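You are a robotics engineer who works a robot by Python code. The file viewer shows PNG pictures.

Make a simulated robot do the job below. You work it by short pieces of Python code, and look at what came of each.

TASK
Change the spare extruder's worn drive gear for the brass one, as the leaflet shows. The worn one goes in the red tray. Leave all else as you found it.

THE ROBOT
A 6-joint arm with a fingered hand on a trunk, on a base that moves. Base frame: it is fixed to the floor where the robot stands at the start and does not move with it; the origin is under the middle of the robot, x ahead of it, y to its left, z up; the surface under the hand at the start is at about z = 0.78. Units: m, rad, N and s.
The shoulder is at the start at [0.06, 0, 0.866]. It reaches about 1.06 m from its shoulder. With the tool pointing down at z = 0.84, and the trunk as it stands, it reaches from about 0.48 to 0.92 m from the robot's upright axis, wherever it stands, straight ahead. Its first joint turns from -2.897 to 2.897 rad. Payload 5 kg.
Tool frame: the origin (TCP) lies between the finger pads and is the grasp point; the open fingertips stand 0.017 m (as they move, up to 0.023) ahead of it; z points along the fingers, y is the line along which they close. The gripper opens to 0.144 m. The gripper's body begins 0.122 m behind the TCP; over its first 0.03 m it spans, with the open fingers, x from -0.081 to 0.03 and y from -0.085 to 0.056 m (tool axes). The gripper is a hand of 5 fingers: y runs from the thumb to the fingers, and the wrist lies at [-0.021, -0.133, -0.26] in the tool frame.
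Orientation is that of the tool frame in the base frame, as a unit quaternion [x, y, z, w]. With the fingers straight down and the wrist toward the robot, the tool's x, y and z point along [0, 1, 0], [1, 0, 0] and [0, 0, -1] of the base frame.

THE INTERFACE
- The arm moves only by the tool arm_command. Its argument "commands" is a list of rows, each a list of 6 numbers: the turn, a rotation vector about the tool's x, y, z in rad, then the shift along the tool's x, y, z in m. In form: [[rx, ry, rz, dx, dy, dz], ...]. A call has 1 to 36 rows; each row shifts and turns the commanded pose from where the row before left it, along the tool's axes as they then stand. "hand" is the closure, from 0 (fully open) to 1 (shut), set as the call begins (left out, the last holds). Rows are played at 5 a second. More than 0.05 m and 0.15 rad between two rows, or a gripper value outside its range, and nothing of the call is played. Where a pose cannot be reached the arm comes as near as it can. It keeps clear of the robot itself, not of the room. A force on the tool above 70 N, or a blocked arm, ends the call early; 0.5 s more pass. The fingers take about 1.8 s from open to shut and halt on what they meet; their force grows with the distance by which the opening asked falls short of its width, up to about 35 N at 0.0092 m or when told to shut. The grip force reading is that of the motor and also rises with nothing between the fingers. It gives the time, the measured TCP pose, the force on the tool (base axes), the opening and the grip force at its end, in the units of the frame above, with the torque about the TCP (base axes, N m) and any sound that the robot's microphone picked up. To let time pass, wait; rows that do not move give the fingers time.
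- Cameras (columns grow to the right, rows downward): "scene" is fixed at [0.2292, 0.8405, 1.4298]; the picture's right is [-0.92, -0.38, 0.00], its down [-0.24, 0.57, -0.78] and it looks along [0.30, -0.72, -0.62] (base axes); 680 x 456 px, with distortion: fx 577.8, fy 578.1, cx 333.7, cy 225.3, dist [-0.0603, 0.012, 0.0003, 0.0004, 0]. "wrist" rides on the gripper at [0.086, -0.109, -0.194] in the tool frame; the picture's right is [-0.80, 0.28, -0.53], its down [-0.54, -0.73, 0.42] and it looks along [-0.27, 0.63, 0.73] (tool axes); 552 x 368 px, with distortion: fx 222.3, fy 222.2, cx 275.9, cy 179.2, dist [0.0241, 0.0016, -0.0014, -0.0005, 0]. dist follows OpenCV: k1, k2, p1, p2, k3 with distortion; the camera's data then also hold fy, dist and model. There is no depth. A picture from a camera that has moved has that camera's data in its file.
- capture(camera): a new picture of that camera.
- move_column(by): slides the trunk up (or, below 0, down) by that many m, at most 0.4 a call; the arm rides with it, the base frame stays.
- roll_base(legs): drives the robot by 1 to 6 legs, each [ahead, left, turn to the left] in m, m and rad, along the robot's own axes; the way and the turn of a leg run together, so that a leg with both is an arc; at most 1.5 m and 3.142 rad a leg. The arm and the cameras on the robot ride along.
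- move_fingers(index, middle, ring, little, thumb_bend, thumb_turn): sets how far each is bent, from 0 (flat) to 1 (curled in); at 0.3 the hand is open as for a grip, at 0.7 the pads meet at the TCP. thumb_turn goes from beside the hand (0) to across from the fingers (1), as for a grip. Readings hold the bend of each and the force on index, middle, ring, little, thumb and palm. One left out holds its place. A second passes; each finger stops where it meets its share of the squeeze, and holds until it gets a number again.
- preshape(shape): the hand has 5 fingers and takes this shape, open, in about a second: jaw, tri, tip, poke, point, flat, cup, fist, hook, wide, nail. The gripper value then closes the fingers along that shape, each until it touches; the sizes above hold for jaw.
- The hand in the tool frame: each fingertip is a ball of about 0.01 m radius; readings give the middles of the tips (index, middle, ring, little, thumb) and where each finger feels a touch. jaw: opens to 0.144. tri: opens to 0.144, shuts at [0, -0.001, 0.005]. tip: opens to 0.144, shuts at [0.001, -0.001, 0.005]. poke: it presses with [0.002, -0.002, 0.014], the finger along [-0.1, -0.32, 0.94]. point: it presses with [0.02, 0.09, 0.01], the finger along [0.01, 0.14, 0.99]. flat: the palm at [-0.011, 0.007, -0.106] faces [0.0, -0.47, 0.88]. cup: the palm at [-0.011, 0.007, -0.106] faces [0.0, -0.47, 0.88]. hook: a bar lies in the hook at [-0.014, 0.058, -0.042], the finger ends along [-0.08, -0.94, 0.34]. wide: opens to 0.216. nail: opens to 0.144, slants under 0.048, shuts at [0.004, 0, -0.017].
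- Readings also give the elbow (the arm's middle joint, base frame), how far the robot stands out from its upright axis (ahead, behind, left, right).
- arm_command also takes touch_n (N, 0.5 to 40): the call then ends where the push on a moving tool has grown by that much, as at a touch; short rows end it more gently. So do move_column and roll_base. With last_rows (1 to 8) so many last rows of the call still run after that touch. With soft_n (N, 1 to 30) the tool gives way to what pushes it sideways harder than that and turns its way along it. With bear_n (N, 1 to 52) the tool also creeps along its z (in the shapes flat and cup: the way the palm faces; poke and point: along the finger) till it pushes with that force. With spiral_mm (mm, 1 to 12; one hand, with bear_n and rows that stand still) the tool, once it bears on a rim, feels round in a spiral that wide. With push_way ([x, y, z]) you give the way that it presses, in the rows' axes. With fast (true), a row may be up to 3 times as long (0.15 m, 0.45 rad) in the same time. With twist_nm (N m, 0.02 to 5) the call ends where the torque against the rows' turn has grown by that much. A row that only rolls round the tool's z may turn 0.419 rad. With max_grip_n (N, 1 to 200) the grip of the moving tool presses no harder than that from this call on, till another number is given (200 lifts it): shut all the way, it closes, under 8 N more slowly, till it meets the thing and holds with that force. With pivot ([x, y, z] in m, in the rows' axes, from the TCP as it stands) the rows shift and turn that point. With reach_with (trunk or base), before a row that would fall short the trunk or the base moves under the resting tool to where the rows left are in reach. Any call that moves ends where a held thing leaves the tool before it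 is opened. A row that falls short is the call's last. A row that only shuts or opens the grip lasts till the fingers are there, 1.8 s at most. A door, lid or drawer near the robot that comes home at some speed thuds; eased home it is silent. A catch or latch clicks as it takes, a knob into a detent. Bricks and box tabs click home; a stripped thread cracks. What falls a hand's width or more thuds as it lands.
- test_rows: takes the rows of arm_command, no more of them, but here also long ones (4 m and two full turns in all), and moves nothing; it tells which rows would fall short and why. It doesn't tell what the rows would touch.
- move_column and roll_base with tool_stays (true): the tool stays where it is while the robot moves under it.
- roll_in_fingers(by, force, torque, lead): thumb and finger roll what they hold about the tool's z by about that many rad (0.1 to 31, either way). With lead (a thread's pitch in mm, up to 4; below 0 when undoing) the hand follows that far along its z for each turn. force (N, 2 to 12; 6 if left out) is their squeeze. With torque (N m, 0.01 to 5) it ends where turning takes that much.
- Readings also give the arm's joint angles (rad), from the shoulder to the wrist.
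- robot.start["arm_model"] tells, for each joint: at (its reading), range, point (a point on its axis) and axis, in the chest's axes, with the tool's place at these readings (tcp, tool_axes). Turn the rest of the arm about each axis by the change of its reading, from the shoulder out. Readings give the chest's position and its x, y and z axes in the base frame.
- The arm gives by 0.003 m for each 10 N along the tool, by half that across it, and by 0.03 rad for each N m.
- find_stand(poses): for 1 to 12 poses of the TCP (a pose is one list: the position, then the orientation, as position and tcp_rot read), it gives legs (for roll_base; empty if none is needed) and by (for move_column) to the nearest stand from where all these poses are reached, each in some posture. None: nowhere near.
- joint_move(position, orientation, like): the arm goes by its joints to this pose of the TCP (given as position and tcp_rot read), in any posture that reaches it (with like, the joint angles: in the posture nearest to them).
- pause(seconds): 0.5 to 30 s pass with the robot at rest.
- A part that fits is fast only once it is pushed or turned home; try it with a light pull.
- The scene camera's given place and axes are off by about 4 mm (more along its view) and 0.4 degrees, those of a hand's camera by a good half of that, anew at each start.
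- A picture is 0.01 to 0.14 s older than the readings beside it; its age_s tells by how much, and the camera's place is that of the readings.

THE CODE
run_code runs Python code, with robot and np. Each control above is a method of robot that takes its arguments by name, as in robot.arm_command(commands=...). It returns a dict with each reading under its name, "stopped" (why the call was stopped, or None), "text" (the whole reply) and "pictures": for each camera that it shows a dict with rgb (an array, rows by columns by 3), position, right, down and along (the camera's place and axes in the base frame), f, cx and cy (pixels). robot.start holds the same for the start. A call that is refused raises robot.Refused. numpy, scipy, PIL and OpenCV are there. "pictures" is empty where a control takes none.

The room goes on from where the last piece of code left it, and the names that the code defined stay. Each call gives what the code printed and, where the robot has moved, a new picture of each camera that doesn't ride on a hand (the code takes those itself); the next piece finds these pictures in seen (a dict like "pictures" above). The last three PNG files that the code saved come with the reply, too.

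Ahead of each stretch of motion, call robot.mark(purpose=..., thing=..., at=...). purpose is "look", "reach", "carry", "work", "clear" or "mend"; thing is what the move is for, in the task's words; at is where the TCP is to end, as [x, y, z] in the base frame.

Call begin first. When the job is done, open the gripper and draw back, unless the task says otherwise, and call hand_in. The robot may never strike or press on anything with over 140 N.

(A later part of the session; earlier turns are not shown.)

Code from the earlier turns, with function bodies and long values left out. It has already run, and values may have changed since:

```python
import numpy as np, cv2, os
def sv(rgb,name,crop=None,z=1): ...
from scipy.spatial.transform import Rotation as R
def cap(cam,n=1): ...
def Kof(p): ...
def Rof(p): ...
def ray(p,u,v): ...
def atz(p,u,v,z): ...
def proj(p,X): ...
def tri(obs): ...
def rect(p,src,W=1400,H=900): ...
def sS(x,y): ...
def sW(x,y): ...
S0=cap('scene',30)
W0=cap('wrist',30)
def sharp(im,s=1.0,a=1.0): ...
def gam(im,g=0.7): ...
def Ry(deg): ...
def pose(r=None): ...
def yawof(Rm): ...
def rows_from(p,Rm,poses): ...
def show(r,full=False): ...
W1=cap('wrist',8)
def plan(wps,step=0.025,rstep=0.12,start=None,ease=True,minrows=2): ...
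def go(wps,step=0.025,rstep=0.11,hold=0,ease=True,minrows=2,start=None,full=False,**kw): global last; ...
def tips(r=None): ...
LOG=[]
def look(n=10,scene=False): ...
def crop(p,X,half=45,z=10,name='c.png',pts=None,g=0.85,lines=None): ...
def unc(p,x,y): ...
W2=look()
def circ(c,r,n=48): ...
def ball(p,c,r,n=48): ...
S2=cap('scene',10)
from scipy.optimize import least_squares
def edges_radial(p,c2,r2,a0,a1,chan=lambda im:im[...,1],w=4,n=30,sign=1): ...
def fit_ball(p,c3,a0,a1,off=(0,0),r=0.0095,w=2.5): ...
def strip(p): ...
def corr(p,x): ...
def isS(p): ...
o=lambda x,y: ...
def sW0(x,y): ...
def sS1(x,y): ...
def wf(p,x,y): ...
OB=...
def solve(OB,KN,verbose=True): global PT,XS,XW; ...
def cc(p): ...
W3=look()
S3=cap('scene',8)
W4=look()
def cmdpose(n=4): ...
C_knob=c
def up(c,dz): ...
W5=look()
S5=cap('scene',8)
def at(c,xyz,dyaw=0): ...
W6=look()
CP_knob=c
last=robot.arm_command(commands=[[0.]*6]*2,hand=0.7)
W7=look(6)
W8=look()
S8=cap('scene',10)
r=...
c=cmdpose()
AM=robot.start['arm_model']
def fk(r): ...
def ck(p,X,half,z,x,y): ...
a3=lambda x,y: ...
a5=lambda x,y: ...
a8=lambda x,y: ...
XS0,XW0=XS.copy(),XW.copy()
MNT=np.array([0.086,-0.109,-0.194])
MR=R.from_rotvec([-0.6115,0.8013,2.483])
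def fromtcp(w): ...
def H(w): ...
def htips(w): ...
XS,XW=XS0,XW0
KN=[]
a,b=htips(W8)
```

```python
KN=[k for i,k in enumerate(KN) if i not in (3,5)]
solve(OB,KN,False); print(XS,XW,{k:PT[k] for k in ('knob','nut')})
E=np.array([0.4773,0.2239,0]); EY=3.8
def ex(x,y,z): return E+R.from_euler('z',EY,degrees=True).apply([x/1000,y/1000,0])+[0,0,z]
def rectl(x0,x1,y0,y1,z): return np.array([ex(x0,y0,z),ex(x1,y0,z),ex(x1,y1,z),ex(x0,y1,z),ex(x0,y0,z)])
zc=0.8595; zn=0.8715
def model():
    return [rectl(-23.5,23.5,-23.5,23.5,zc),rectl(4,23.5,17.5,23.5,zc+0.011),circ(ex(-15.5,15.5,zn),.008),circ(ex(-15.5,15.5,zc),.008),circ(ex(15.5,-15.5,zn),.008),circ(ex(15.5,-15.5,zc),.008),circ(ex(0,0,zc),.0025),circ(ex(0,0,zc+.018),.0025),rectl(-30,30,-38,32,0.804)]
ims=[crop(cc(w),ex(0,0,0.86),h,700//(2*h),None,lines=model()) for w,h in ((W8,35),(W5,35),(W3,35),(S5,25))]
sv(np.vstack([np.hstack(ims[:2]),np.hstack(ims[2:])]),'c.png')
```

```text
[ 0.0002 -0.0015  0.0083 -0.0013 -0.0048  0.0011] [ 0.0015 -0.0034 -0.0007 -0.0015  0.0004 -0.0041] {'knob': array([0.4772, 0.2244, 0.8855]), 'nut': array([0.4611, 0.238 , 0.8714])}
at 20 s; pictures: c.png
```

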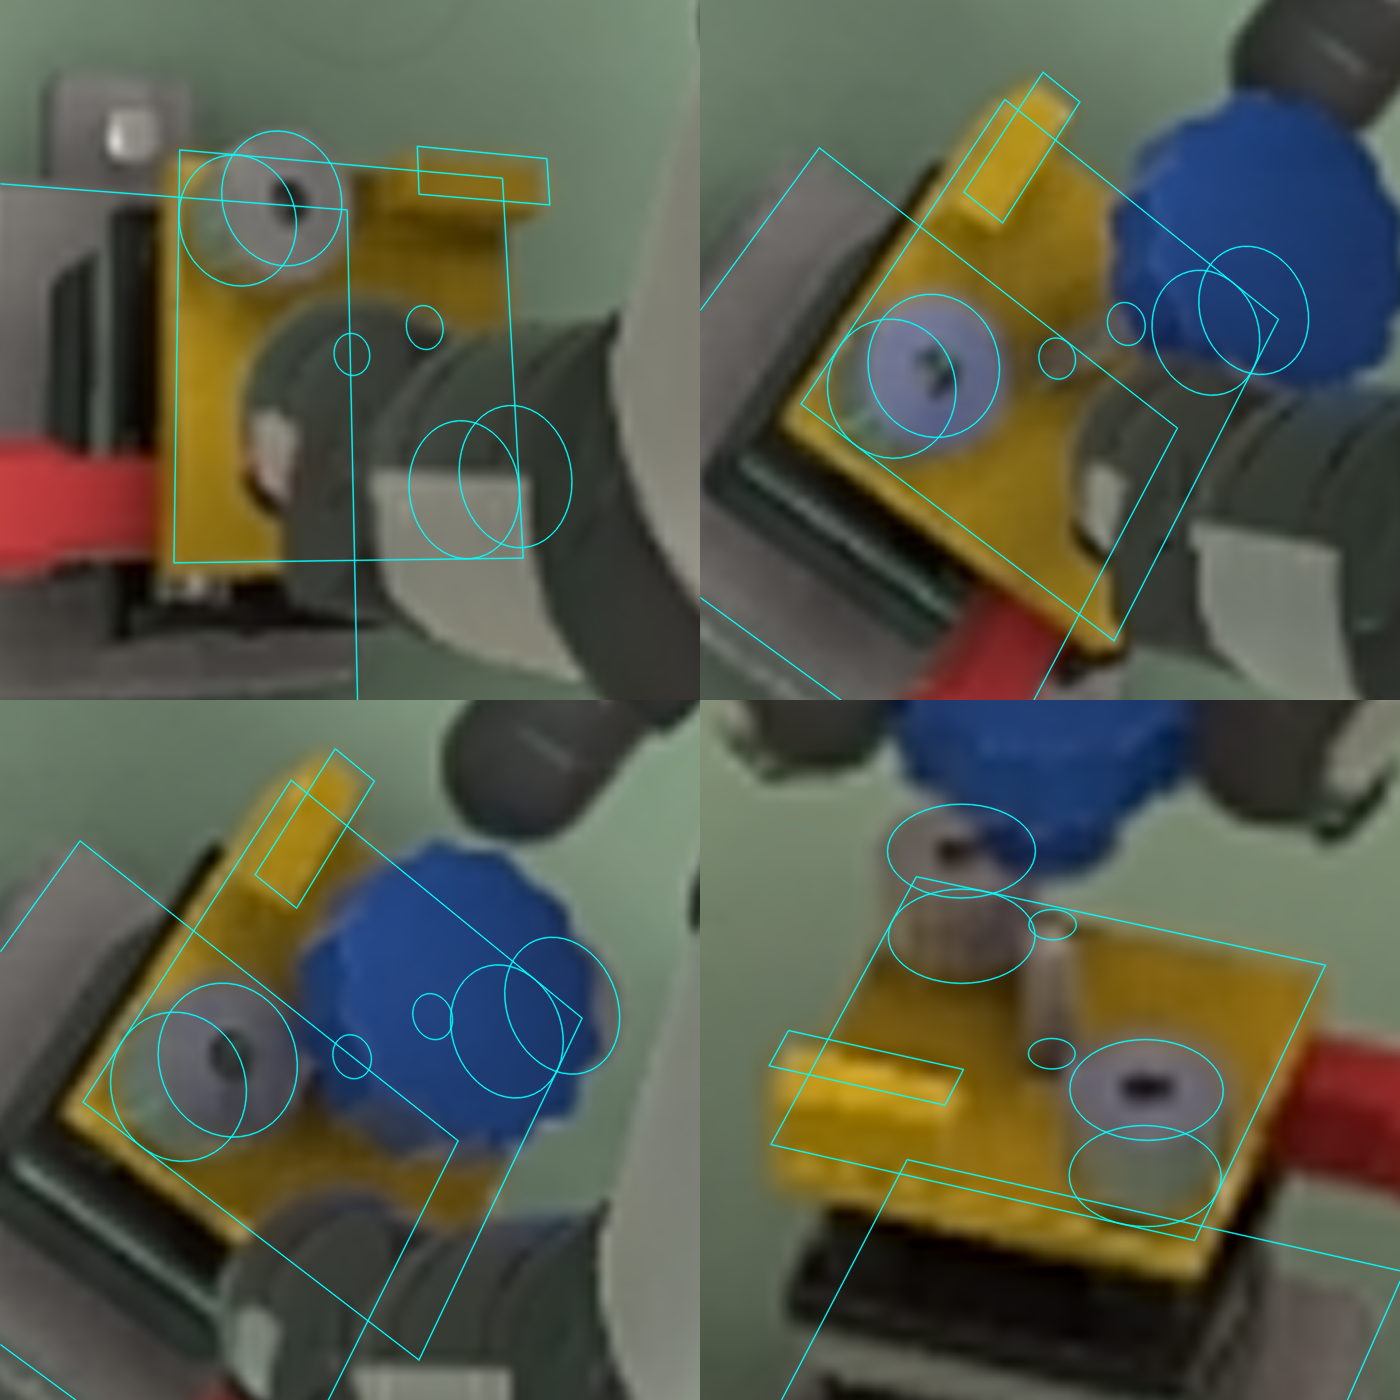

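```python
PC=np.array([0.0003,0.0007,0])
def Hnow():
    p=robot.capture(camera='wrist')['pictures']['wrist']; return H(p)
def state():
    c=cmdpose(); h=Hnow(); off=c[0]-h[0]
    print('H',h[0],'yaw %.2f'%yawof(h[1]),'tilt',(h[1]*Ry(yawof(h[1])).inv()).as_rotvec(),'cmd-H',off); return c,h,off
def over(xy,z,yaw): return np.array([xy[0],xy[1],z])-Ry(yaw).apply(PC)
c,h,off=state()
NA=np.array([0.4612,0.2381])
tg=over(NA,0.8752,70)
robot.mark(purpose='reach',thing='near thumb nut',at=tg.tolist())
go([(tg+off+[0,0,0.015],70),(tg+off,70)],step=0.005,start=c,hand=0.8,touch_n=3)
c,h,off=state(); print('err',h[0]-tg)
W9=look(); a,b=htips(W9); print(last['fingertips'],last.get('touch'))
crop(cc(W9),[*NA,0.868],40,12,'c.png',pts=[a,b],lines=[circ([*NA,zn],.0085)])
S9=cap('scene',10); crop(cc(S9),[0.475,0.222,0.87],45,10,'s.png',g=0.6);
```

```text
cmd [0.4593 0.2367 0.915 ] yaw 69.97 tilt [ 0.0001 -0.0001 -0.    ] rms 0.27 16
H [0.4615 0.2369 0.9154] yaw 69.72 tilt [-0.002  -0.0011  0.    ] cmd-H [-0.0022 -0.0002 -0.0004]
t 22.8 p [0.459  0.2374 0.875 ] yaw 69.6 tilt [-0.002  0.002 -0.   ] F [-0.9, -0.2, 0.2] T [-0.01, 0.02, 0.0] w 0.0276 ff 0.1 [0.0, 0.1, 0.0, 0.0, 0.1, 0.0] stop: None
cmd [0.459  0.2372 0.8749] yaw 70.00 tilt [0.0001 0.0002 0.    ] rms 0.27 16
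H [0.4589 0.2377 0.8739] yaw 69.76 tilt [-0.0022  0.0007  0.    ] cmd-H [ 0.0001 -0.0005  0.0011]
err [-0.0024  0.0004 -0.0013]
[[0.0, 0.0249, 0.0061], [-0.0115, -0.0056, -0.0671], [-0.0355, -0.01, -0.0794], [-0.0524, -0.012, -0.0866], [0.0001, -0.0252, 0.0056]] None
at 23 s; pictures: scene, c.png, s.png
```

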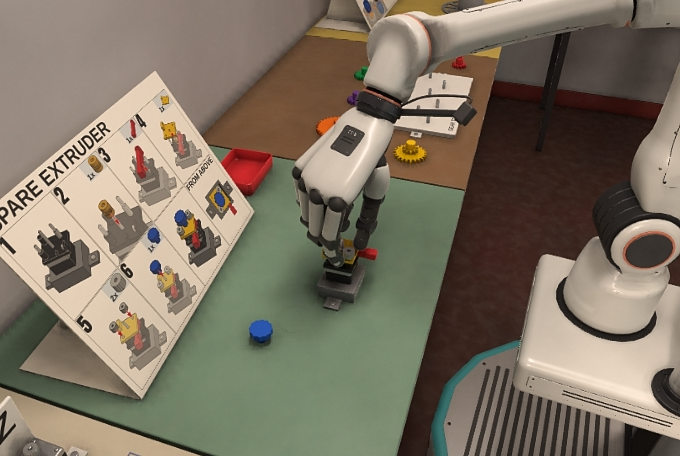

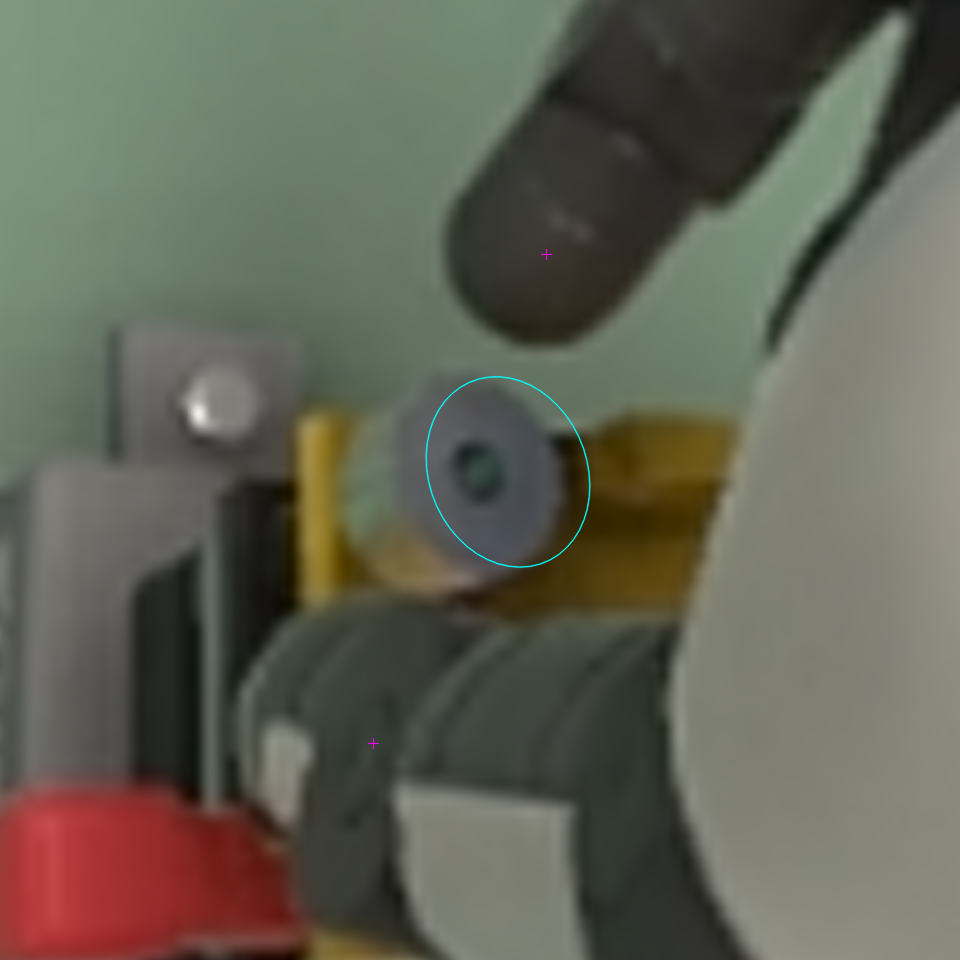

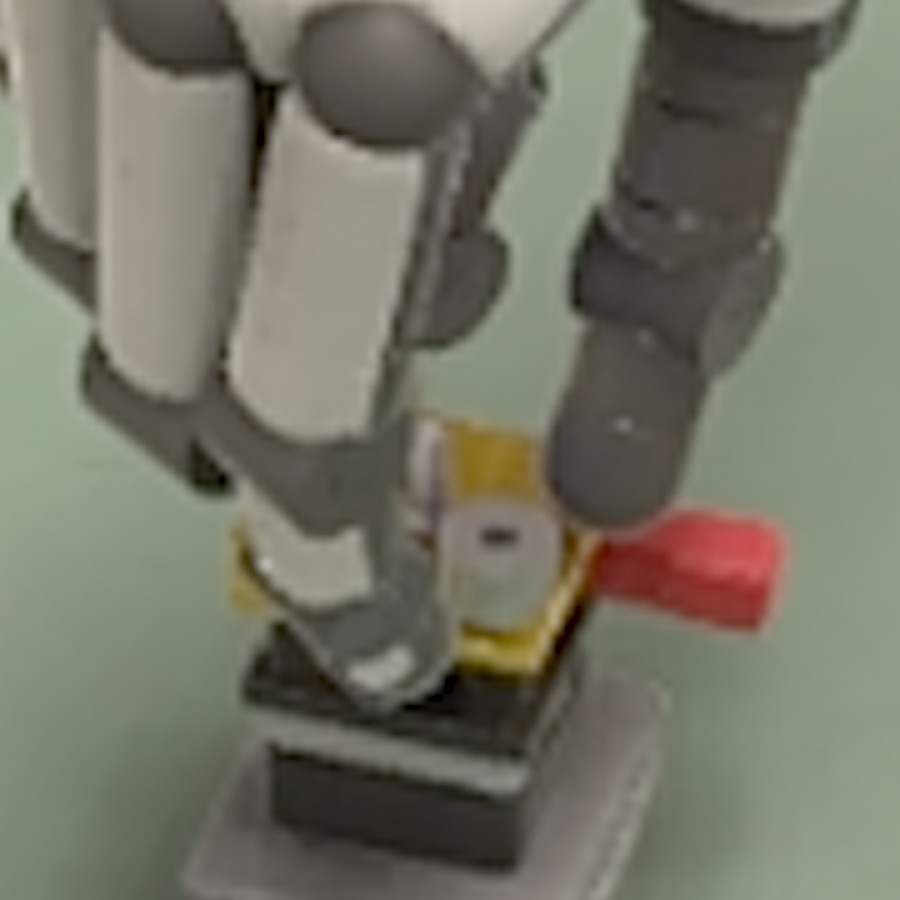

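```python
def comp(a,b): return (a[0]+a[1].apply(b[0]),a[1]*b[1])
def inv(a): return (-a[1].inv().apply(a[0]),a[1].inv())
W9['c']=c; W8['c']=(np.array([0.4593,0.2367,0.915]),Ry(69.98)); W3['c']=W4['c']=C_knob; W5['c']=up(C_knob,0.028); W6['c']=W7['c']=CP_knob
W2['c']=comp(C_knob,inv(comp(inv(pose(W2['r'])),(np.array([0.4755,0.2222,0.886]),Ry(12)))))
W1['r']=dict(position=[0.4752, 0.2511, 1.0023],tcp_rot=[0.707, 0.707, 0.0, 0.001]); W1['c']=comp(W2['c'],inv(comp(inv(pose(W1['r'])),(np.array([0.4724,0.2272,0.925]),Ry(12)))))
W0['r']=robot.start; W0['c']=W1['c']
a9=lambda x,y:ck(W9,[*NA,0.868],40,12,x,y)
OB['nut'].append(a9(480,472)); OB['screw'].append(a9(221,401)); OB['covNL'].append(a9(302,418)); OB['baseNL'].append(a9(35,465))
def mean_pose(w,wt=(0.4,0.3,0.3)):
    L=[w['c'],pose(w['r']),H(w)]; return (sum(a*l[0] for a,l in zip(wt,L)),R.concatenate([l[1] for l in L]).mean(wt))
def camat(w,hp):
    q=dict(w); q['position']=hp[0]+hp[1].apply(MNT); q['right'],q['down'],q['along']=(hp[1]*MR).as_matrix().T; return q
for name,wt in (('cmd',(1,0,0)),('read',(0,1,0)),('cam',(0,0,1)),('mix',(.4,.3,.3))):
    O={k:[(p if isS(p) else camat(p,mean_pose(p,wt)),u,v) for p,u,v in l] for k,l in OB.items()}
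    solve(O,[],False)
    res=np.array([proj(cc(p),PT[k])[0]-[u,v] for k,l in O.items() for p,u,v in l if not isS(p)])
    print(name,res.std(0),XW,PT['nut'],[(proj(cc(p),PT['nut'])[0]-[u,v]).round(1).tolist() for p,u,v in O['nut']])
for w in [W0,W1]+LOG: print(w['c'][0],(pose(w['r'])[0]-w['c'][0])*1000,(H(w)[0]-w['c'][0])*1000,(pose(w['r'])[1]*w['c'][1].inv()).as_rotvec()*1000,(H(w)[1]*w['c'][1].inv()).as_rotvec()*1000)
```

```text
cmd [0.3191 0.3946] [ 0.0016  0.0003 -0.0004  0.0015 -0.0049 -0.0041] [0.4599 0.2358 0.8678] [[-0.1, -0.0], [-0.1, -0.6], [0.2, 0.3], [0.1, 0.5], [-0.3, -0.1], [0.1, -0.0], [0.0, -0.2]]
read [0.4148 0.2544] [-0.0014 -0.0017 -0.001  -0.0039  0.0015 -0.0077] [0.4588 0.2366 0.8667] [[-0.0, 0.1], [0.7, 0.0], [-0.7, 0.0], [0.5, 0.3], [-0.5, -0.2], [0.6, 0.2], [-0.1, -0.2]]
cam [0.6675 0.2998] [ 0.001  -0.0023  0.0006 -0.0022 -0.0006 -0.0036] [0.4611 0.2375 0.8687] [[-0.1, -0.1], [0.5, -0.1], [-0.1, 0.1], [-0.3, 0.4], [-0.2, -0.5], [-1.0, -0.1], [1.6, 0.1]]
mix [0.2802 0.2858] [ 0.0005 -0.0011 -0.0004 -0.0012 -0.0017 -0.005 ] [0.4599 0.2365 0.8676] [[-0.1, -0.0], [0.3, -0.2], [-0.2, 0.2], [0.1, 0.4], [-0.3, -0.2], [-0.1, 0.1], [0.4, -0.1]]
[0.4758 0.2509 1.0018] [-0.2739  1.8114 -1.6417] [-0.0288  2.6632 -0.5274] [-2.0915 -1.7971 -0.5468] [-0.7761 -0.4362  1.0212]
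[0.4758 0.2509 1.0018] [-0.5739  0.2114  0.4583] [0.7851 1.1255 0.2611] [-2.0915 -1.7971 -0.5468] [-1.7631  1.3673  0.6001]
[0.4728 0.2271 0.9245] [-0.548  -1.0488  0.603 ] [-0.902   0.9693  1.6178] [1.6865 2.8643 2.5824] [1.9047 2.5654 2.6743]
[0.4761 0.2232 0.8854] [-0.9498 -0.2744 -0.813 ] [-0.033   0.5594  0.0415] [-3.3559 -3.3421  4.1525] [-1.5218 -1.5875  3.4777]
[0.4761 0.2232 0.8854] [-0.9498 -0.3744 -1.013 ] [ 0.0904  0.3483 -0.1427] [-3.3527 -3.3454  1.3407] [-1.6501 -2.4477  2.7861]
[0.4761 0.2232 0.9134] [-0.6498 -0.2744 -0.413 ] [-0.5984  0.7658 -0.4722] [-3.3559 -3.3421  4.1525] [-1.099  -2.4857  4.4694]
[0.5399 0.3699 0.8036] [ 0.2107 -0.5529 -1.1817] [ 0.3019 -0.0588  0.0018] [-3.2138 -3.1727  4.2183] [-1.2654 -1.7067  3.8475]
[0.5399 0.3699 0.8036] [ 0.3107 -0.6529 -1.2817] [ 0.395  -0.1612 -0.1019] [-3.2138 -3.1727  4.2183] [-1.3206 -1.65    3.9132]
[0.4593 0.2367 0.915 ] [-0.3  1.2 -1.4] [2.1681 0.2396 0.3867] [-1.97    0.3477 -6.5347] [-2.0042 -1.1147 -4.5877]
[0.459  0.2372 0.8749] [-0.0183  0.1932  0.054 ] [-0.1451  0.4835 -1.0815] [-1.7037  2.1214 -6.8938] [-2.2435  0.4688 -4.2629]
at 23 s; pictures: none, as the robot has not moved
```

```python
FO=[]  # (view picture, wrist view giving the hand pose, finger index, u, v, sigma)
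pair=[W2,W2,W3,W8,W2,W2,W3,W3,W8]; fi=[0,4,0,0,0,4,0,4,4]
for (X,(p,u,v),s),w,i in zip(KN,pair,fi): FO.append((p,w,i,u,v,0.6))
def addfinger(p,w,i,a0,a1,r,sig=0.6):
    hp=mean_pose(w); X=hp[0]+hp[1].apply(w['r']['fingertips'][i])
    q=cc(p) if isS(p) else cc(camat(p,hp))
    FO.append((p,w,i,*fit_ball(q,X,a0,a1,(0,0),r),sig))
addfinger(W9,W9,0,45,215,0.0093); addfinger(S9,W9,4,10,190,0.0105)
def solve2(verbose=True):
    global XS,XW,PT,FOFF
    names=list(OB); views=[]
    for w in [p for l in OB.values() for p,_,_ in l if not isS(p)]+[f[1] for f in FO]:
        if not any(w is v for v in views): views.append(w)
    vi={id(w):i for i,w in enumerate(views)}; MP=[mean_pose(w) for w in views]
    X0=[PT[k] if k in PT else tri([(cc(p),u,v) for p,u,v in OB[k]])[0] for k in names]; nv=len(views); n0=18+6*nv
    ps=np.array([.004,.004,.007,.007,.007,.007]); pw=np.array([.0024]*3+[.0042]*3); pv=np.array([.0005]*3+[.0015]*3)
    def unpack(x):
        hp=[(m[0]+x[18+6*i:21+6*i],R.from_rotvec(x[21+6*i:24+6*i])*m[1]) for i,m in enumerate(MP)]
        cams=[corr(camat(strip(w),h),x[6:12]) for w,h in zip(views,hp)]
        return hp,cams,corr(strip(S0),x[:6])
    def f(x):
        hp,cams,sc=unpack(x)
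        r=[x[:6]/ps,x[6:12]/pw,x[12:18]/0.0007,(x[18:n0].reshape(-1,6)/pv).ravel()]
        for i,k in enumerate(names):
            for p,u,v in OB[k]: r.append((proj(sc if isS(p) else cams[vi[id(p)]],x[n0+3*i:n0+3+3*i])[0]-[u,v])/0.35)
        for p,w,i,u,v,s in FO:
            h=hp[vi[id(w)]]; X=h[0]+h[1].apply(np.array(w['r']['fingertips'][i])+(x[12:15] if i==0 else x[15:18]))
            r.append((proj(sc if isS(p) else cams[vi[id(p)]],X)[0]-[u,v])/s)
        return np.concatenate(r)
    s=least_squares(f,np.r_[XS,XW,np.zeros(6+6*nv),np.ravel(X0)],x_scale=1e-3,loss='soft_l1',f_scale=1.5,max_nfev=30)
    x=s.x; XS,XW,FOFF=x[:6],x[6:12],x[12:18]; PT={k:x[n0+3*i:n0+3+3*i] for i,k in enumerate(names)}
    hp,cams,sc=unpack(x)
    for w,h in zip(views,hp): w['hp']=h
    sd=np.sqrt(np.diag(np.linalg.inv(s.jac.T@s.jac)))
    if verbose:
        print('XS',XS,'XW',XW,'FOFF',FOFF)
        for i,k in enumerate(names): print(k,PT[k],'sd',sd[n0+3*i:n0+3+3*i],[(proj(cc(p),PT[k])[0]-[u,v]).round(1).tolist() for p,u,v in OB[k]])
        print('fing',(s.fun[-2*len(FO):]*0.6).round(1))
def HP(w): return w['hp'] if 'hp' in w else mean_pose(w)
def cc(p):
    if isS(p): return corr(p,XS)
    return corr(camat(p,HP(p)) if 'c' in p else p,XW)
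def intool(w,X): h=HP(w); return h[1].inv().apply(np.array(X)-h[0])
solve2()
print(HP(W9)[0],intool(W9,PT['nut']),intool(W4 if 'hp' in W4 else W3,PT['knob']))
```

```text
ball [-1.6894  1.3439] r 0.00931409681726905 rms 0.10394596765427976
ball [-0.3077  0.6537] r 0.010520978048365106 rms 0.6416156561854175
XS [ 0.0004  0.0001  0.0067  0.0003 -0.0034  0.0014] XW [ 0.0018 -0.0025 -0.0024 -0.0018 -0.0005 -0.0032] FOFF [ 0.     -0.0003  0.0003 -0.0001  0.0002 -0.    ]
knob [0.4764 0.2225 0.8839] sd [0.0007 0.0008 0.0013] [[0.2, 0.0], [0.3, -0.4], [-0.2, 0.1]]
nut [0.4599 0.2367 0.8704] sd [0.0005 0.0005 0.0009] [[-0.1, -0.0], [0.2, -0.1], [-0.0, 0.0], [-0.0, 0.2], [-0.2, -0.0], [0.1, 0.0], [0.0, -0.1]]
screw [0.4725 0.2686 0.7872] sd [0.0005 0.0005 0.001 ] [[0.1, 0.3], [0.2, 0.1], [-0.0, -0.1], [-0.2, -0.2], [0.2, -0.1], [0.0, 0.1]]
covNL [0.4504 0.2445 0.8537] sd [0.0005 0.0005 0.0012] [[-0.3, 0.6], [-0.2, -0.2], [0.2, -0.1], [0.1, -0.1], [-0.1, 0.1], [0.2, 0.1]]
baseNL [0.4437 0.2524 0.8026] sd [0.0005 0.0005 0.0011] [[-0.2, 0.0], [0.2, -0.4], [0.1, 0.6], [-0.1, -0.2], [-0.1, -0.1]]
baseFL [0.5034 0.2568 0.8023] sd [0.0007 0.0007 0.0015] [[-0.2, -0.1], [-0.1, 0.1], [-0.0, 0.1]]
earF [0.4844 0.2782 0.7831] sd [0.0008 0.0008 0.0015] [[-0.1, -0.1], [-0.7, 0.0], [0.3, 0.2]]
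lfL [0.6364 0.5238 0.7848] sd [0.0015 0.0012 0.0016] [[0.1, 0.0], [-0.0, 0.3], [0.3, -0.3], [-0.2, -0.1], [0.1, 0.4]]
lfTR [0.8426 0.1313 1.0451] sd [0.0028 0.0021 0.0017] [[0.0, 0.0], [0.1, -0.0], [-0.1, -0.0]]
fing [ 0.3  0.  -0.2 -0.   0.3  0.  -1.   0.   0.2 -0.2  0.  -0.2 -0.3  0.   0.5 -0.6  0.1  0.1  0.2 -0.2 -0.   0.5]
[0.4592 0.2374 0.875 ] [-0.0009 -0.0005  0.0046] [-0.0006  0.0005  0.0011]
at 23 s; pictures: none, as the robot has not moved
```

```python
robot.mark(purpose='work',thing='near thumb nut',at=[0.459,0.2372,0.877])
last=robot.roll_in_fingers(by=-12.6,force=6,lead=-0.7); show(last,True)
def look(n=10,c=None):
    w=cap('wrist',n); w['r']=last; w['c']=c or cmdpose(); LOG.append(w); print('hand',HP(w)[0],'yaw %.1f'%yawof(HP(w)[1])); return w
def scn(n=10):
    s=cap('scene',n); s['w']=LOG[-1]; return s
E=np.array([0.4764,0.2227,0]); zc=0.8585; zn=0.8704; NA=PT['nut'][:2]
W10=look(); S10=scn()
crop(cc(W10),[*NA,0.868],40,12,'c.png',lines=[circ([*NA,zn],.0085)])
crop(cc(S10),[0.475,0.222,0.87],45,10,'s.png',g=0.6,lines=[circ([*NA,zn],.0085)]);
```

```text
t 53.1 p [0.4509 0.2349 0.885 ] yaw 119.2 tilt [-0.001  0.004  0.   ] F [-0.3, -1.1, 1.3] T [-0.03, 0.0, -0.01] w 0.0 ff 5.8 [0.0, 0.1, 0.0, 0.1, 0.1, 0.0] stop: the grip shut on nothing
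time_s: 53.1
position: [0.4509, 0.2349, 0.885]
tcp_rot: [-0.252, 0.968, 0.0, -0.002]
contact_force: [-0.3, -1.1, 1.3]
torque: [-0.03, 0.0, -0.01]
width: 0.0
finger_force: 5.8
shape: tip
bend: [0.7, 0.96, 0.98, 0.99, 0.7, 1.0]
finger forces: [0.0, 0.1, 0.0, 0.1, 0.1, 0.0]
fingertips: [[0.0031, 0.0065, 0.0058], [-0.0129, -0.0051, -0.0741], [-0.0355, -0.0104, -0.0849], [-0.0503, -0.0108, -0.094], [0.0012, -0.01, 0.0051]]
joint angles: [-0.264, 0.131, 0.0, 1.696, 0.049, 1.833, -2.498]
elbow: [0.1397, 0.0209, 1.2125]
trunk travel left (down, up): [-0.275, 0.315]
robot x, y, heading: [-0.0011, 0.0001, 0.002]
stands out: [0.601, 0.319, 0.319, 0.319]
chest position: [0.0003, 0.0012, 0.8656]
chest axes: [[1.0, -0.0001, -0.0007], [0.0001, 1.0, -0.0008], [0.0007, 0.0008, 1.0]]
fingers rolled: -3.159
strokes: 3
stopped: the grip shut on nothing
cmd [0.4501 0.2346 0.885 ] yaw 119.31 tilt [0.0018 0.0034 0.    ] rms 0.27 16
hand [0.4505 0.2346 0.8852] yaw 119.3
at 53 s; pictures: scene, c.png, s.png
```

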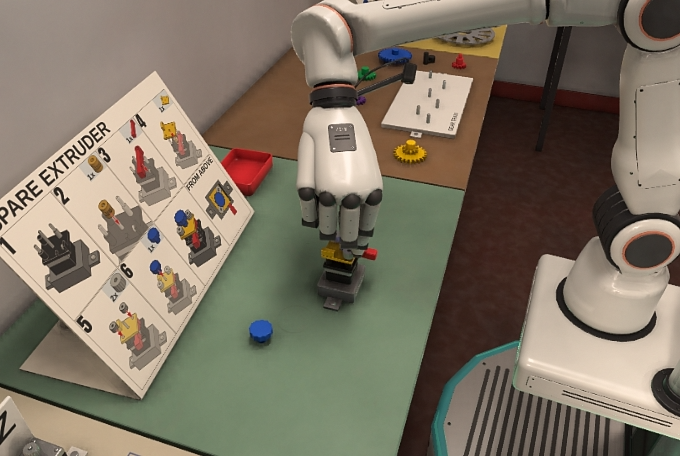

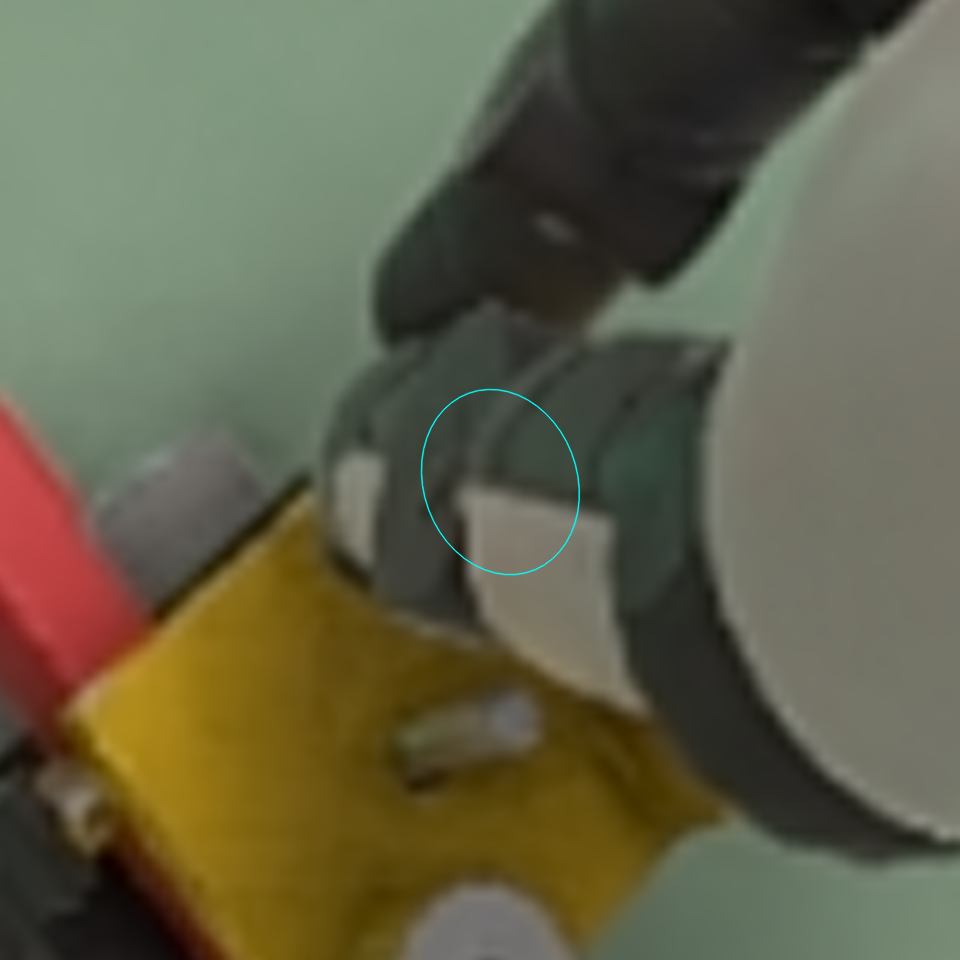

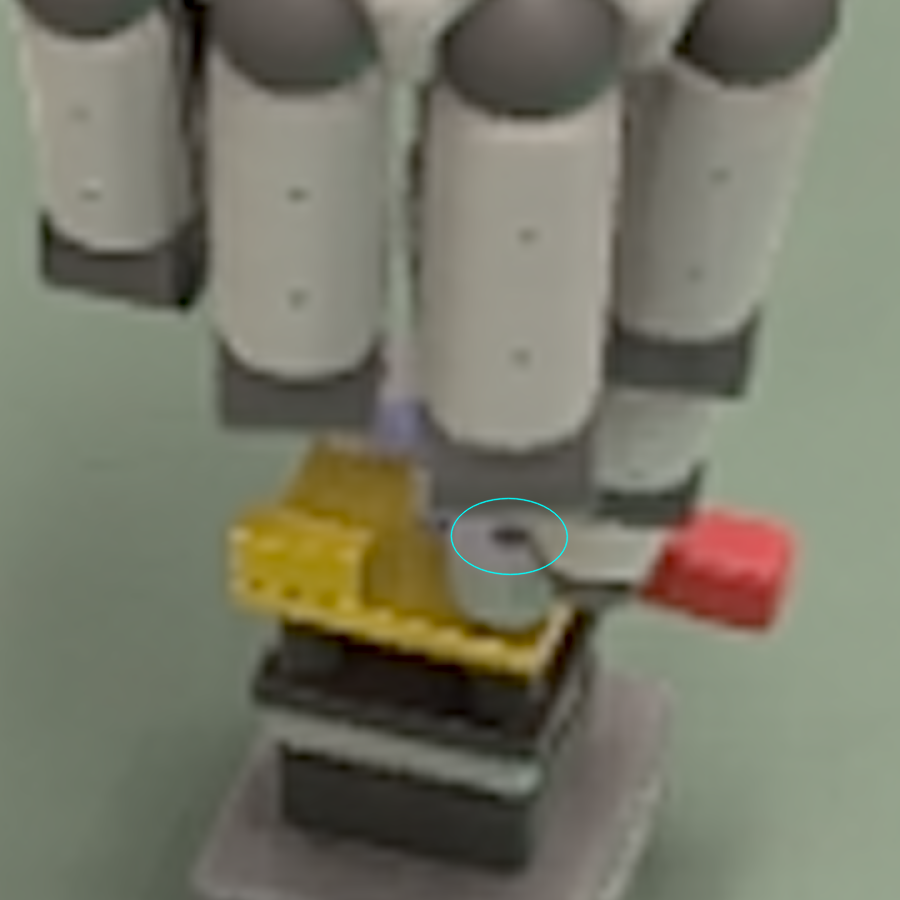

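```python
S10=scn(40)
u,v=proj(cc(S10),[*NA,zn])[0]; print(u,v)
iu,iv=int(round(u)),int(round(v))
for nm,s_ in (('S0',S0),('S5',S5),('S8',S8),('S9',S9),('S10',S10)):
    g=s_['rgb'].mean(2)
    print(nm,g[iv-4:iv+12,iu].round(0),g[iv-4:iv+12,iu-1].round(0))
ims=[crop(cc(s_),[*NA,0.866],18,18,None,g=0.7) for s_ in (S8,S10)]
sv(np.hstack(ims),'s.png'); sv(W10['rgb'],'w.png',z=2.5)
```

```text
348.4316232957861 250.1166042222236
S0 [72. 56. 53. 51. 26. 44. 80. 88. 84. 72. 72. 71. 72. 65. 34. 83.] [65. 58. 58. 57. 37. 52. 78. 82. 77. 73. 72. 73. 75. 57. 31. 97.]
S5 [77. 92. 98. 74. 17. 43. 88. 93. 91. 78. 76. 76. 77. 70. 37. 86.] [75. 89. 97. 87. 36. 60. 90. 90. 84. 78. 78. 77. 79. 61. 36. 99.]
S8 [81. 86. 92. 71. 17. 44. 90. 95. 90. 75. 78. 77. 79. 71. 37. 89.] [82. 87. 92. 82. 35. 59. 93. 94. 84. 74. 75. 76. 79. 61. 34. 98.]
S9 [60. 72. 77. 60. 20. 40. 76. 82. 80. 66. 65. 70. 73. 65. 26. 56.] [62. 72. 76. 69. 32. 51. 78. 82. 76. 65. 62. 67. 70. 56. 30. 89.]
S10 [35. 36. 55. 54. 19. 44. 75. 79. 75. 75. 75. 76. 77. 55. 24. 60.] [ 35.  36.  54.  67.  36.  62.  82.  79.  77.  74.  72.  74.  78.  51.  25. 104.]
at 53 s; pictures: s.png, w.png
```

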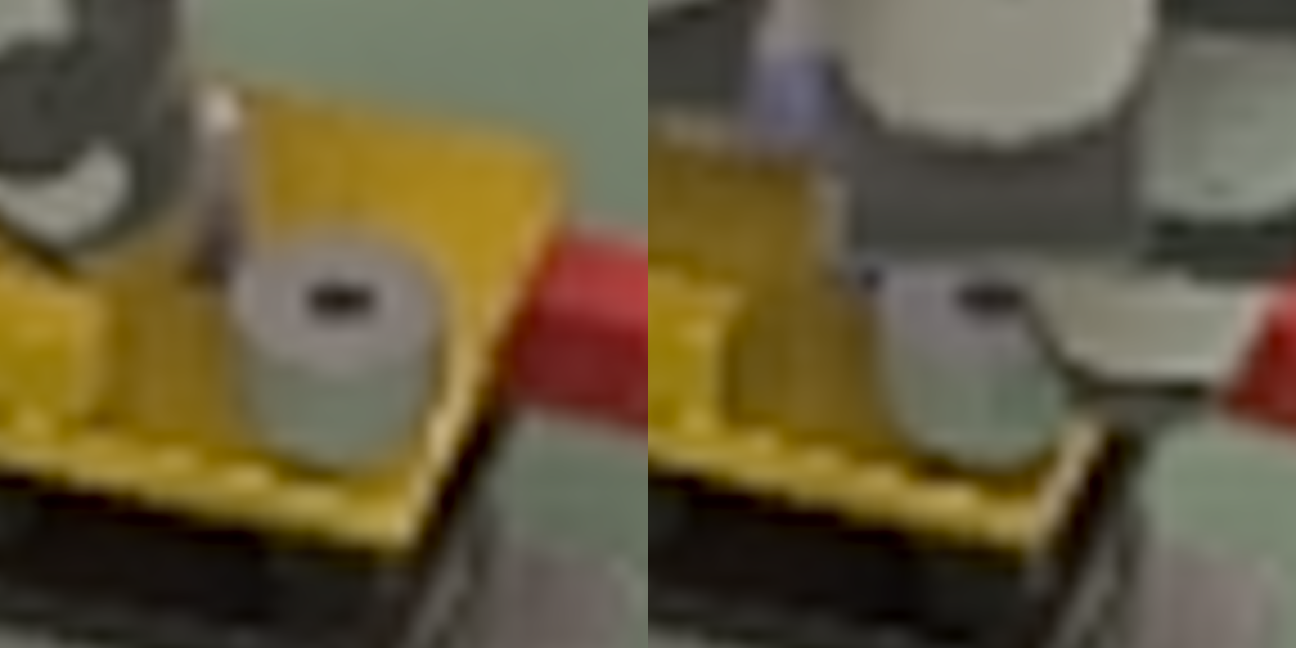

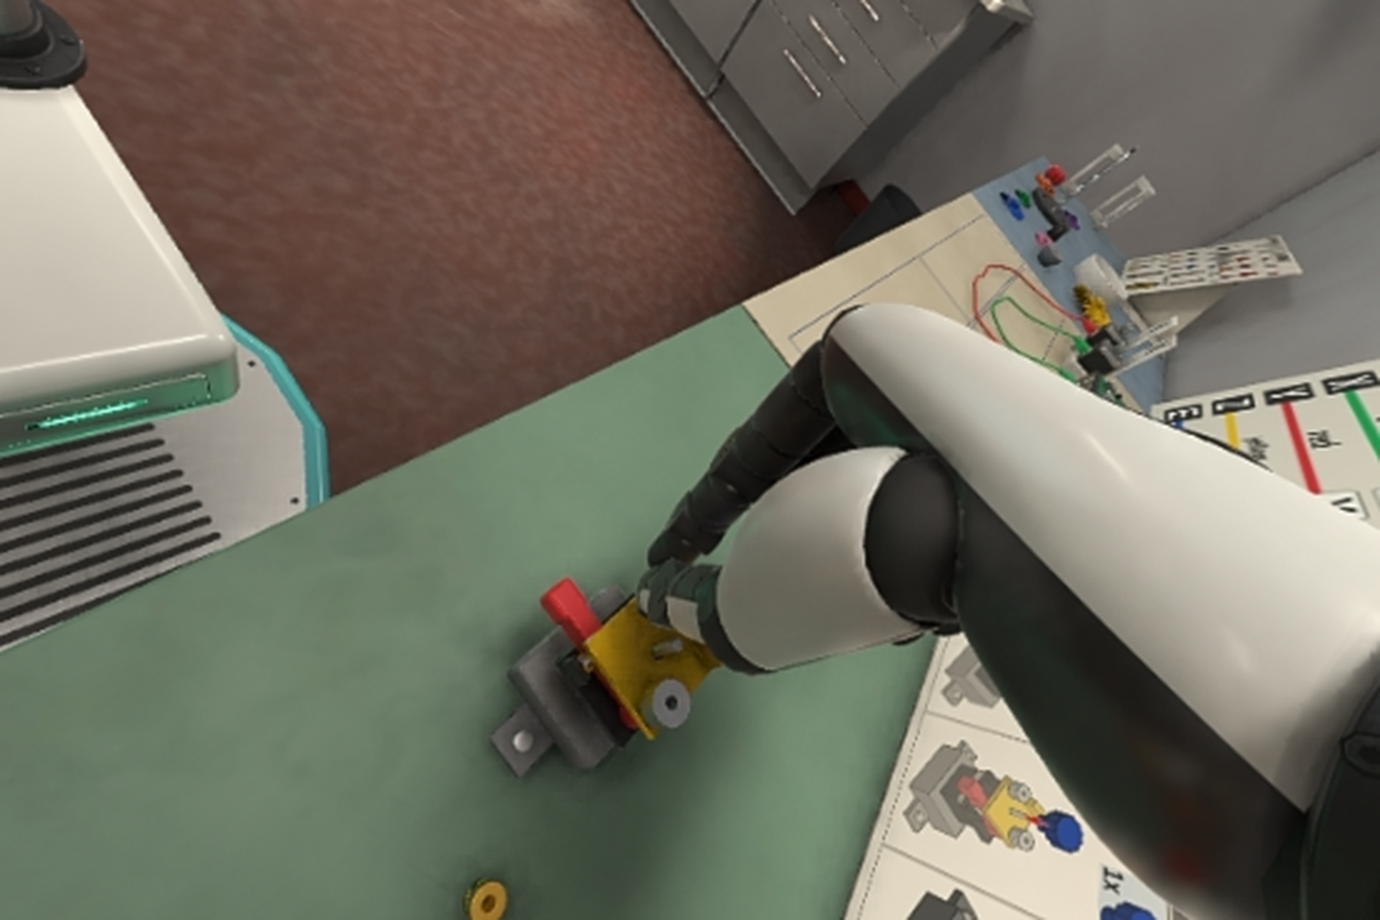

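```python
sv(sharp((W6['rgb']+W7['rgb'])/2,0.8,0.5),'a.png',(230,40,350,140),11)
sv(sharp((W6['rgb']+W7['rgb'])/2,0.8,0.5),'b.png',(350,10,490,120),10)
sv(sharp(S10['rgb'],0.8,0.5),'c.png',(95,260,175,375),11)
```

```text
at 53 s; pictures: a.png, b.png, c.png
```

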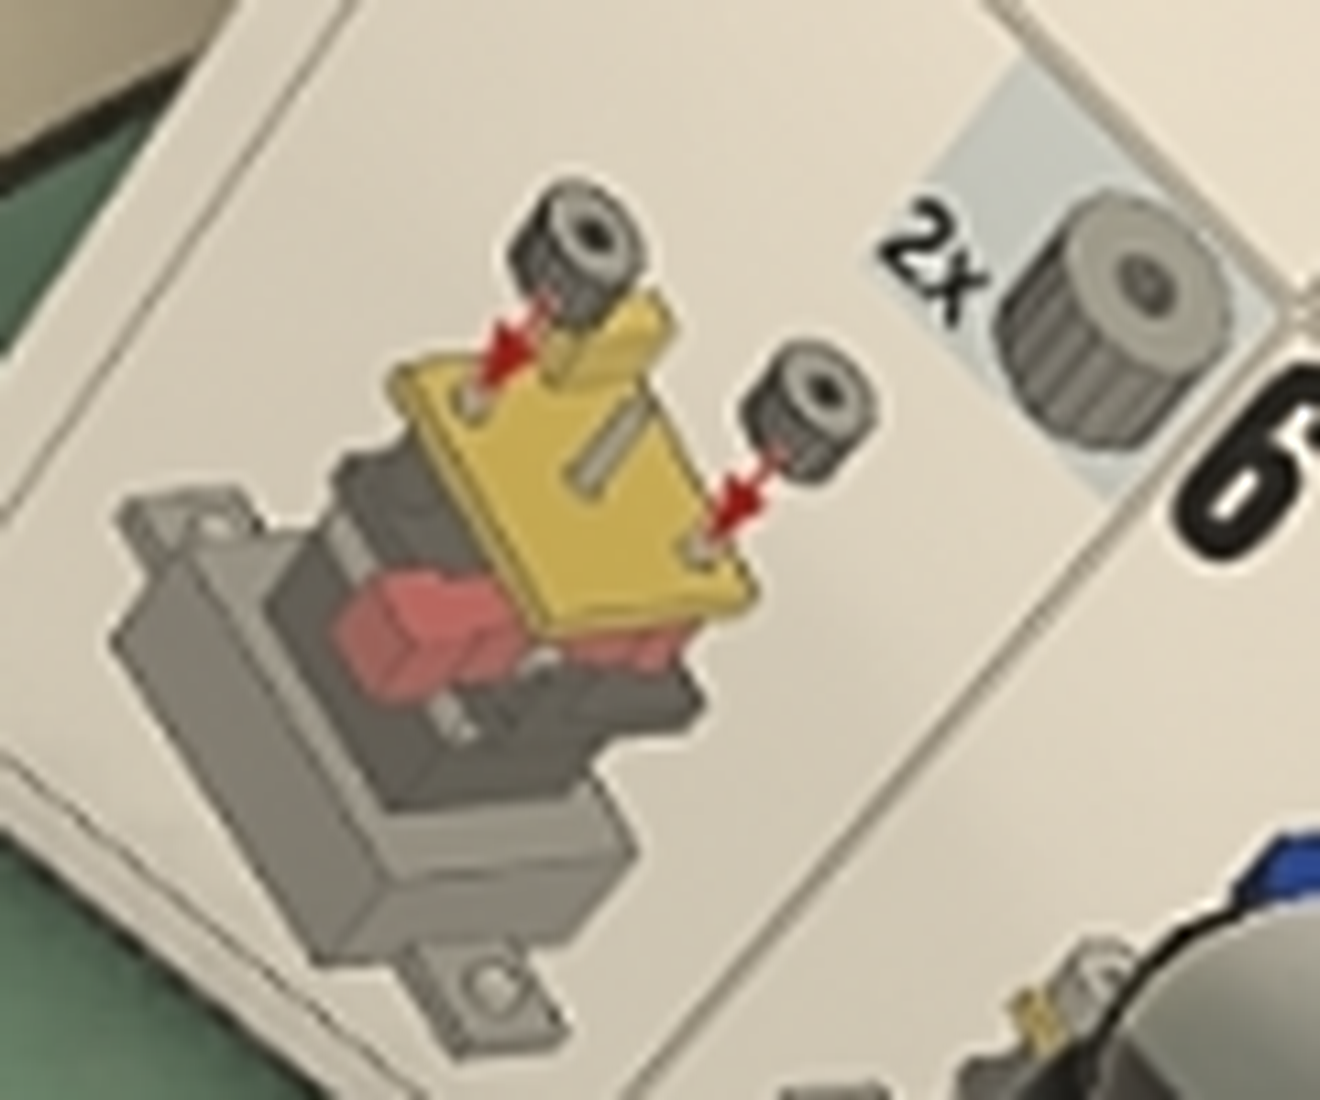

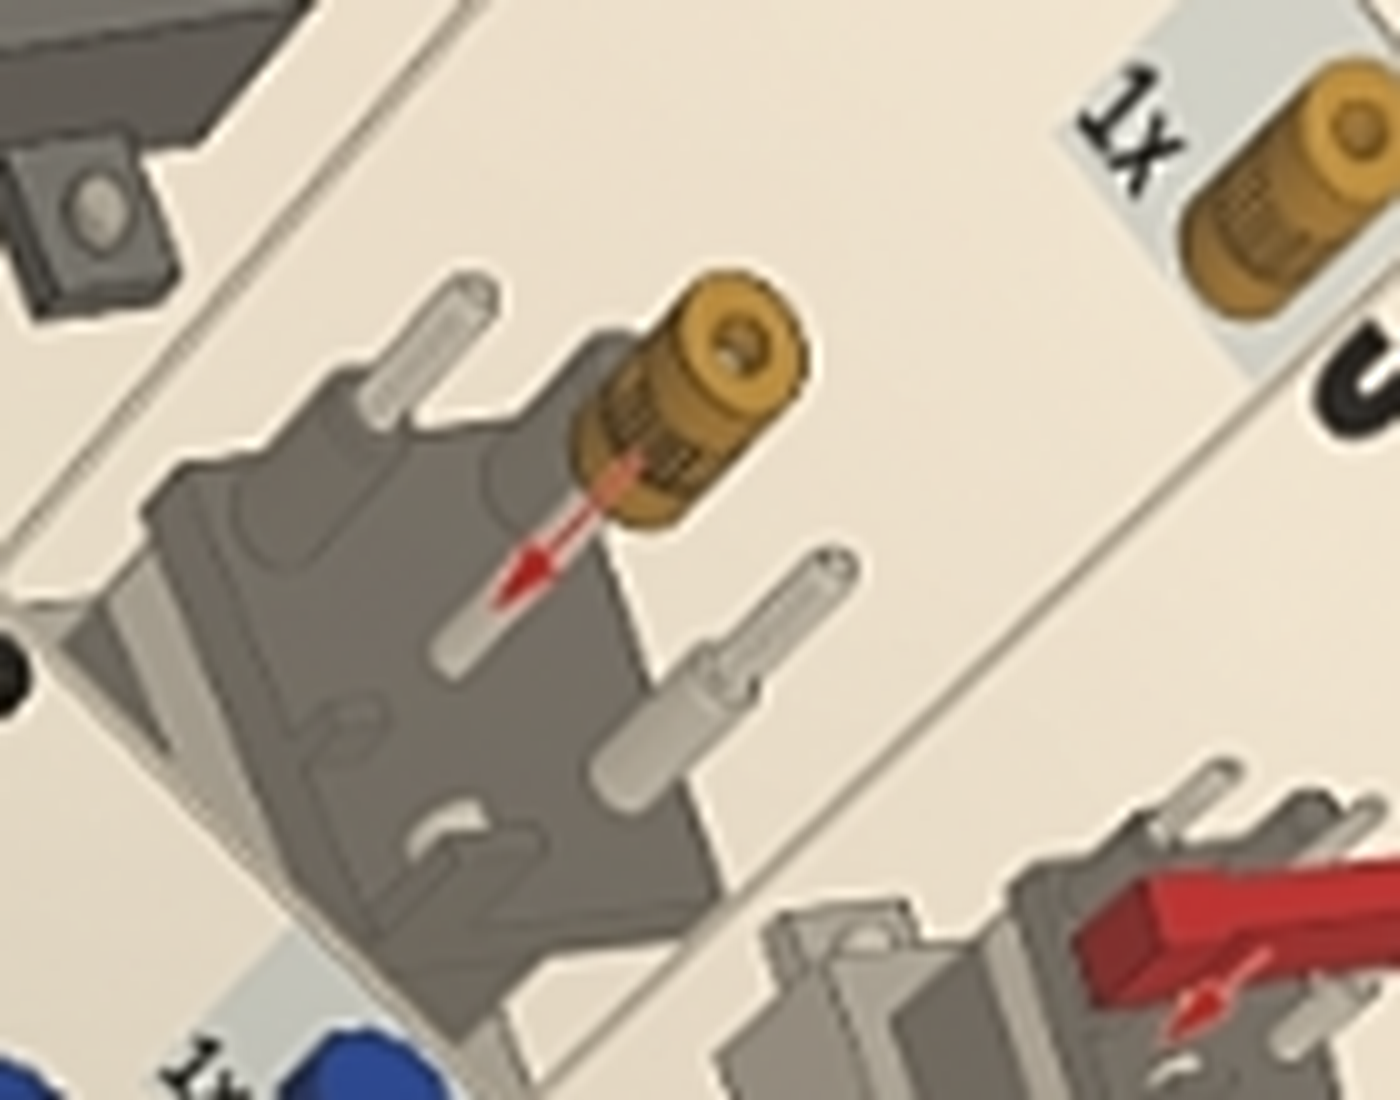

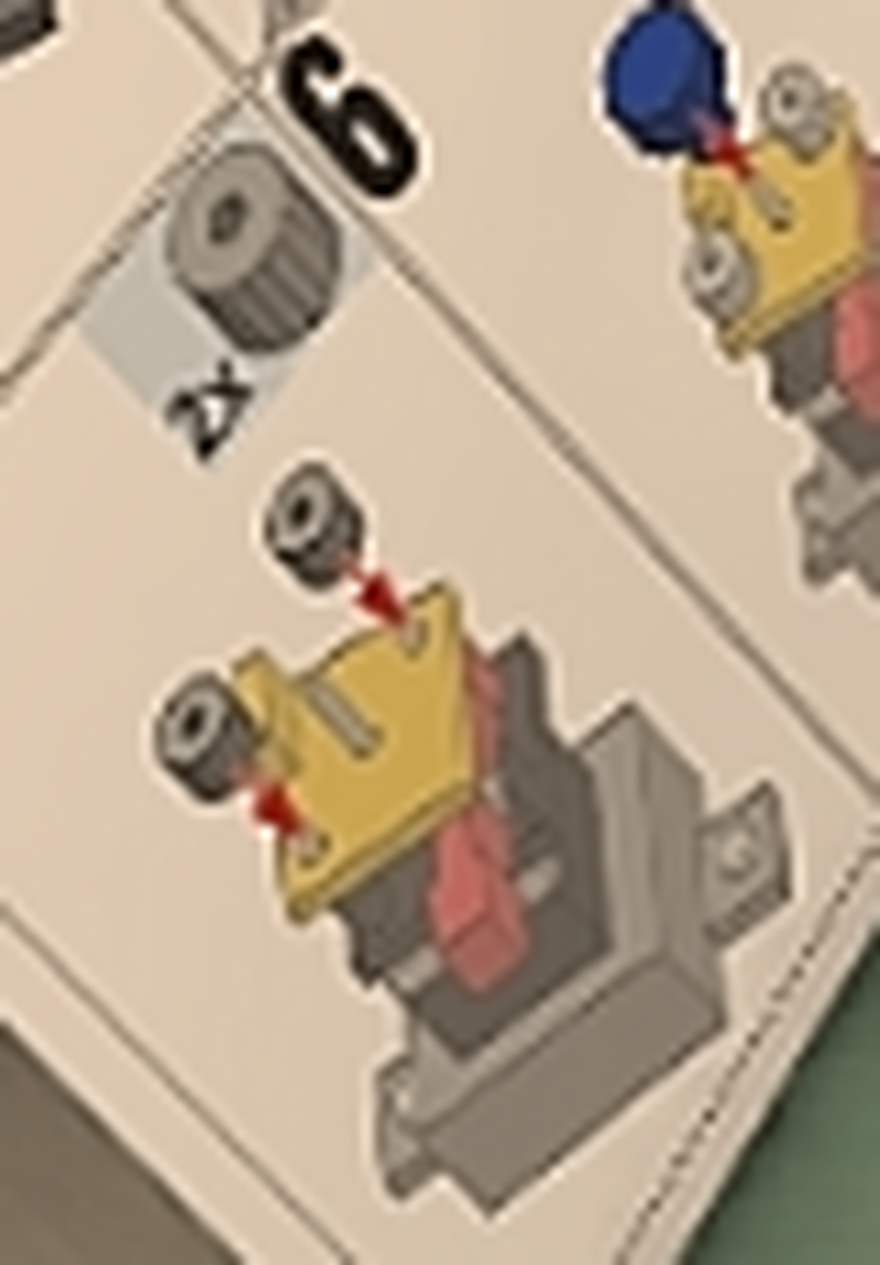

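```python
c=W10['c']; tg=over(NA,0.874,62)
robot.mark(purpose='mend',thing='near thumb nut',at=tg.tolist())
go([(c[0]+[0,0,0.01],117),(tg+[0,0,0.024],90),(tg+[0,0,0.018],62)],step=0.008,rstep=0.13,start=c,hand=0.8)
c=cmdpose()
go([(tg,62)],step=0.004,start=c,touch_n=3)
W11=look(); S11=scn()
crop(cc(W11),[*NA,0.868],40,12,'c.png',lines=[circ([*NA,zn],.0085)],pts=[HP(W11)[0]+HP(W11)[1].apply(PC+[0,0,HP(W11)[0][2]-zn])])
crop(cc(S11),[0.475,0.222,0.87],45,10,'s.png',g=0.6,lines=[circ([*NA,zn],.0085)]);
```

```text
t 55.8 p [0.459  0.2365 0.8928] yaw 61.9 tilt [0.002 0.001 0.   ] F [-0.3, -0.9, -0.2] T [0.03, 0.02, 0.02] w 0.0283 ff 0.0 [0.0, 0.0, 0.1, 0.0, 0.0, 0.1] stop: None
cmd [0.4598 0.2359 0.8919] yaw 62.02 tilt [ 0.0003 -0.0001  0.    ] rms 0.26 16
t 57.3 p [0.4599 0.2358 0.8726] yaw 62.0 tilt [ 0.     0.002 -0.   ] F [-0.1, -0.4, -0.3] T [-0.01, -0.01, 0.0] w 0.0283 ff 0.1 [0.1, 0.1, 0.0, 0.0, 0.0, 0.1] stop: None
cmd [0.4598 0.2359 0.8739] yaw 62.02 tilt [ 0.0003 -0.0001  0.    ] rms 0.26 16
hand [0.4596 0.236  0.8738] yaw 62.0
at 57 s; pictures: scene, c.png, s.png
```

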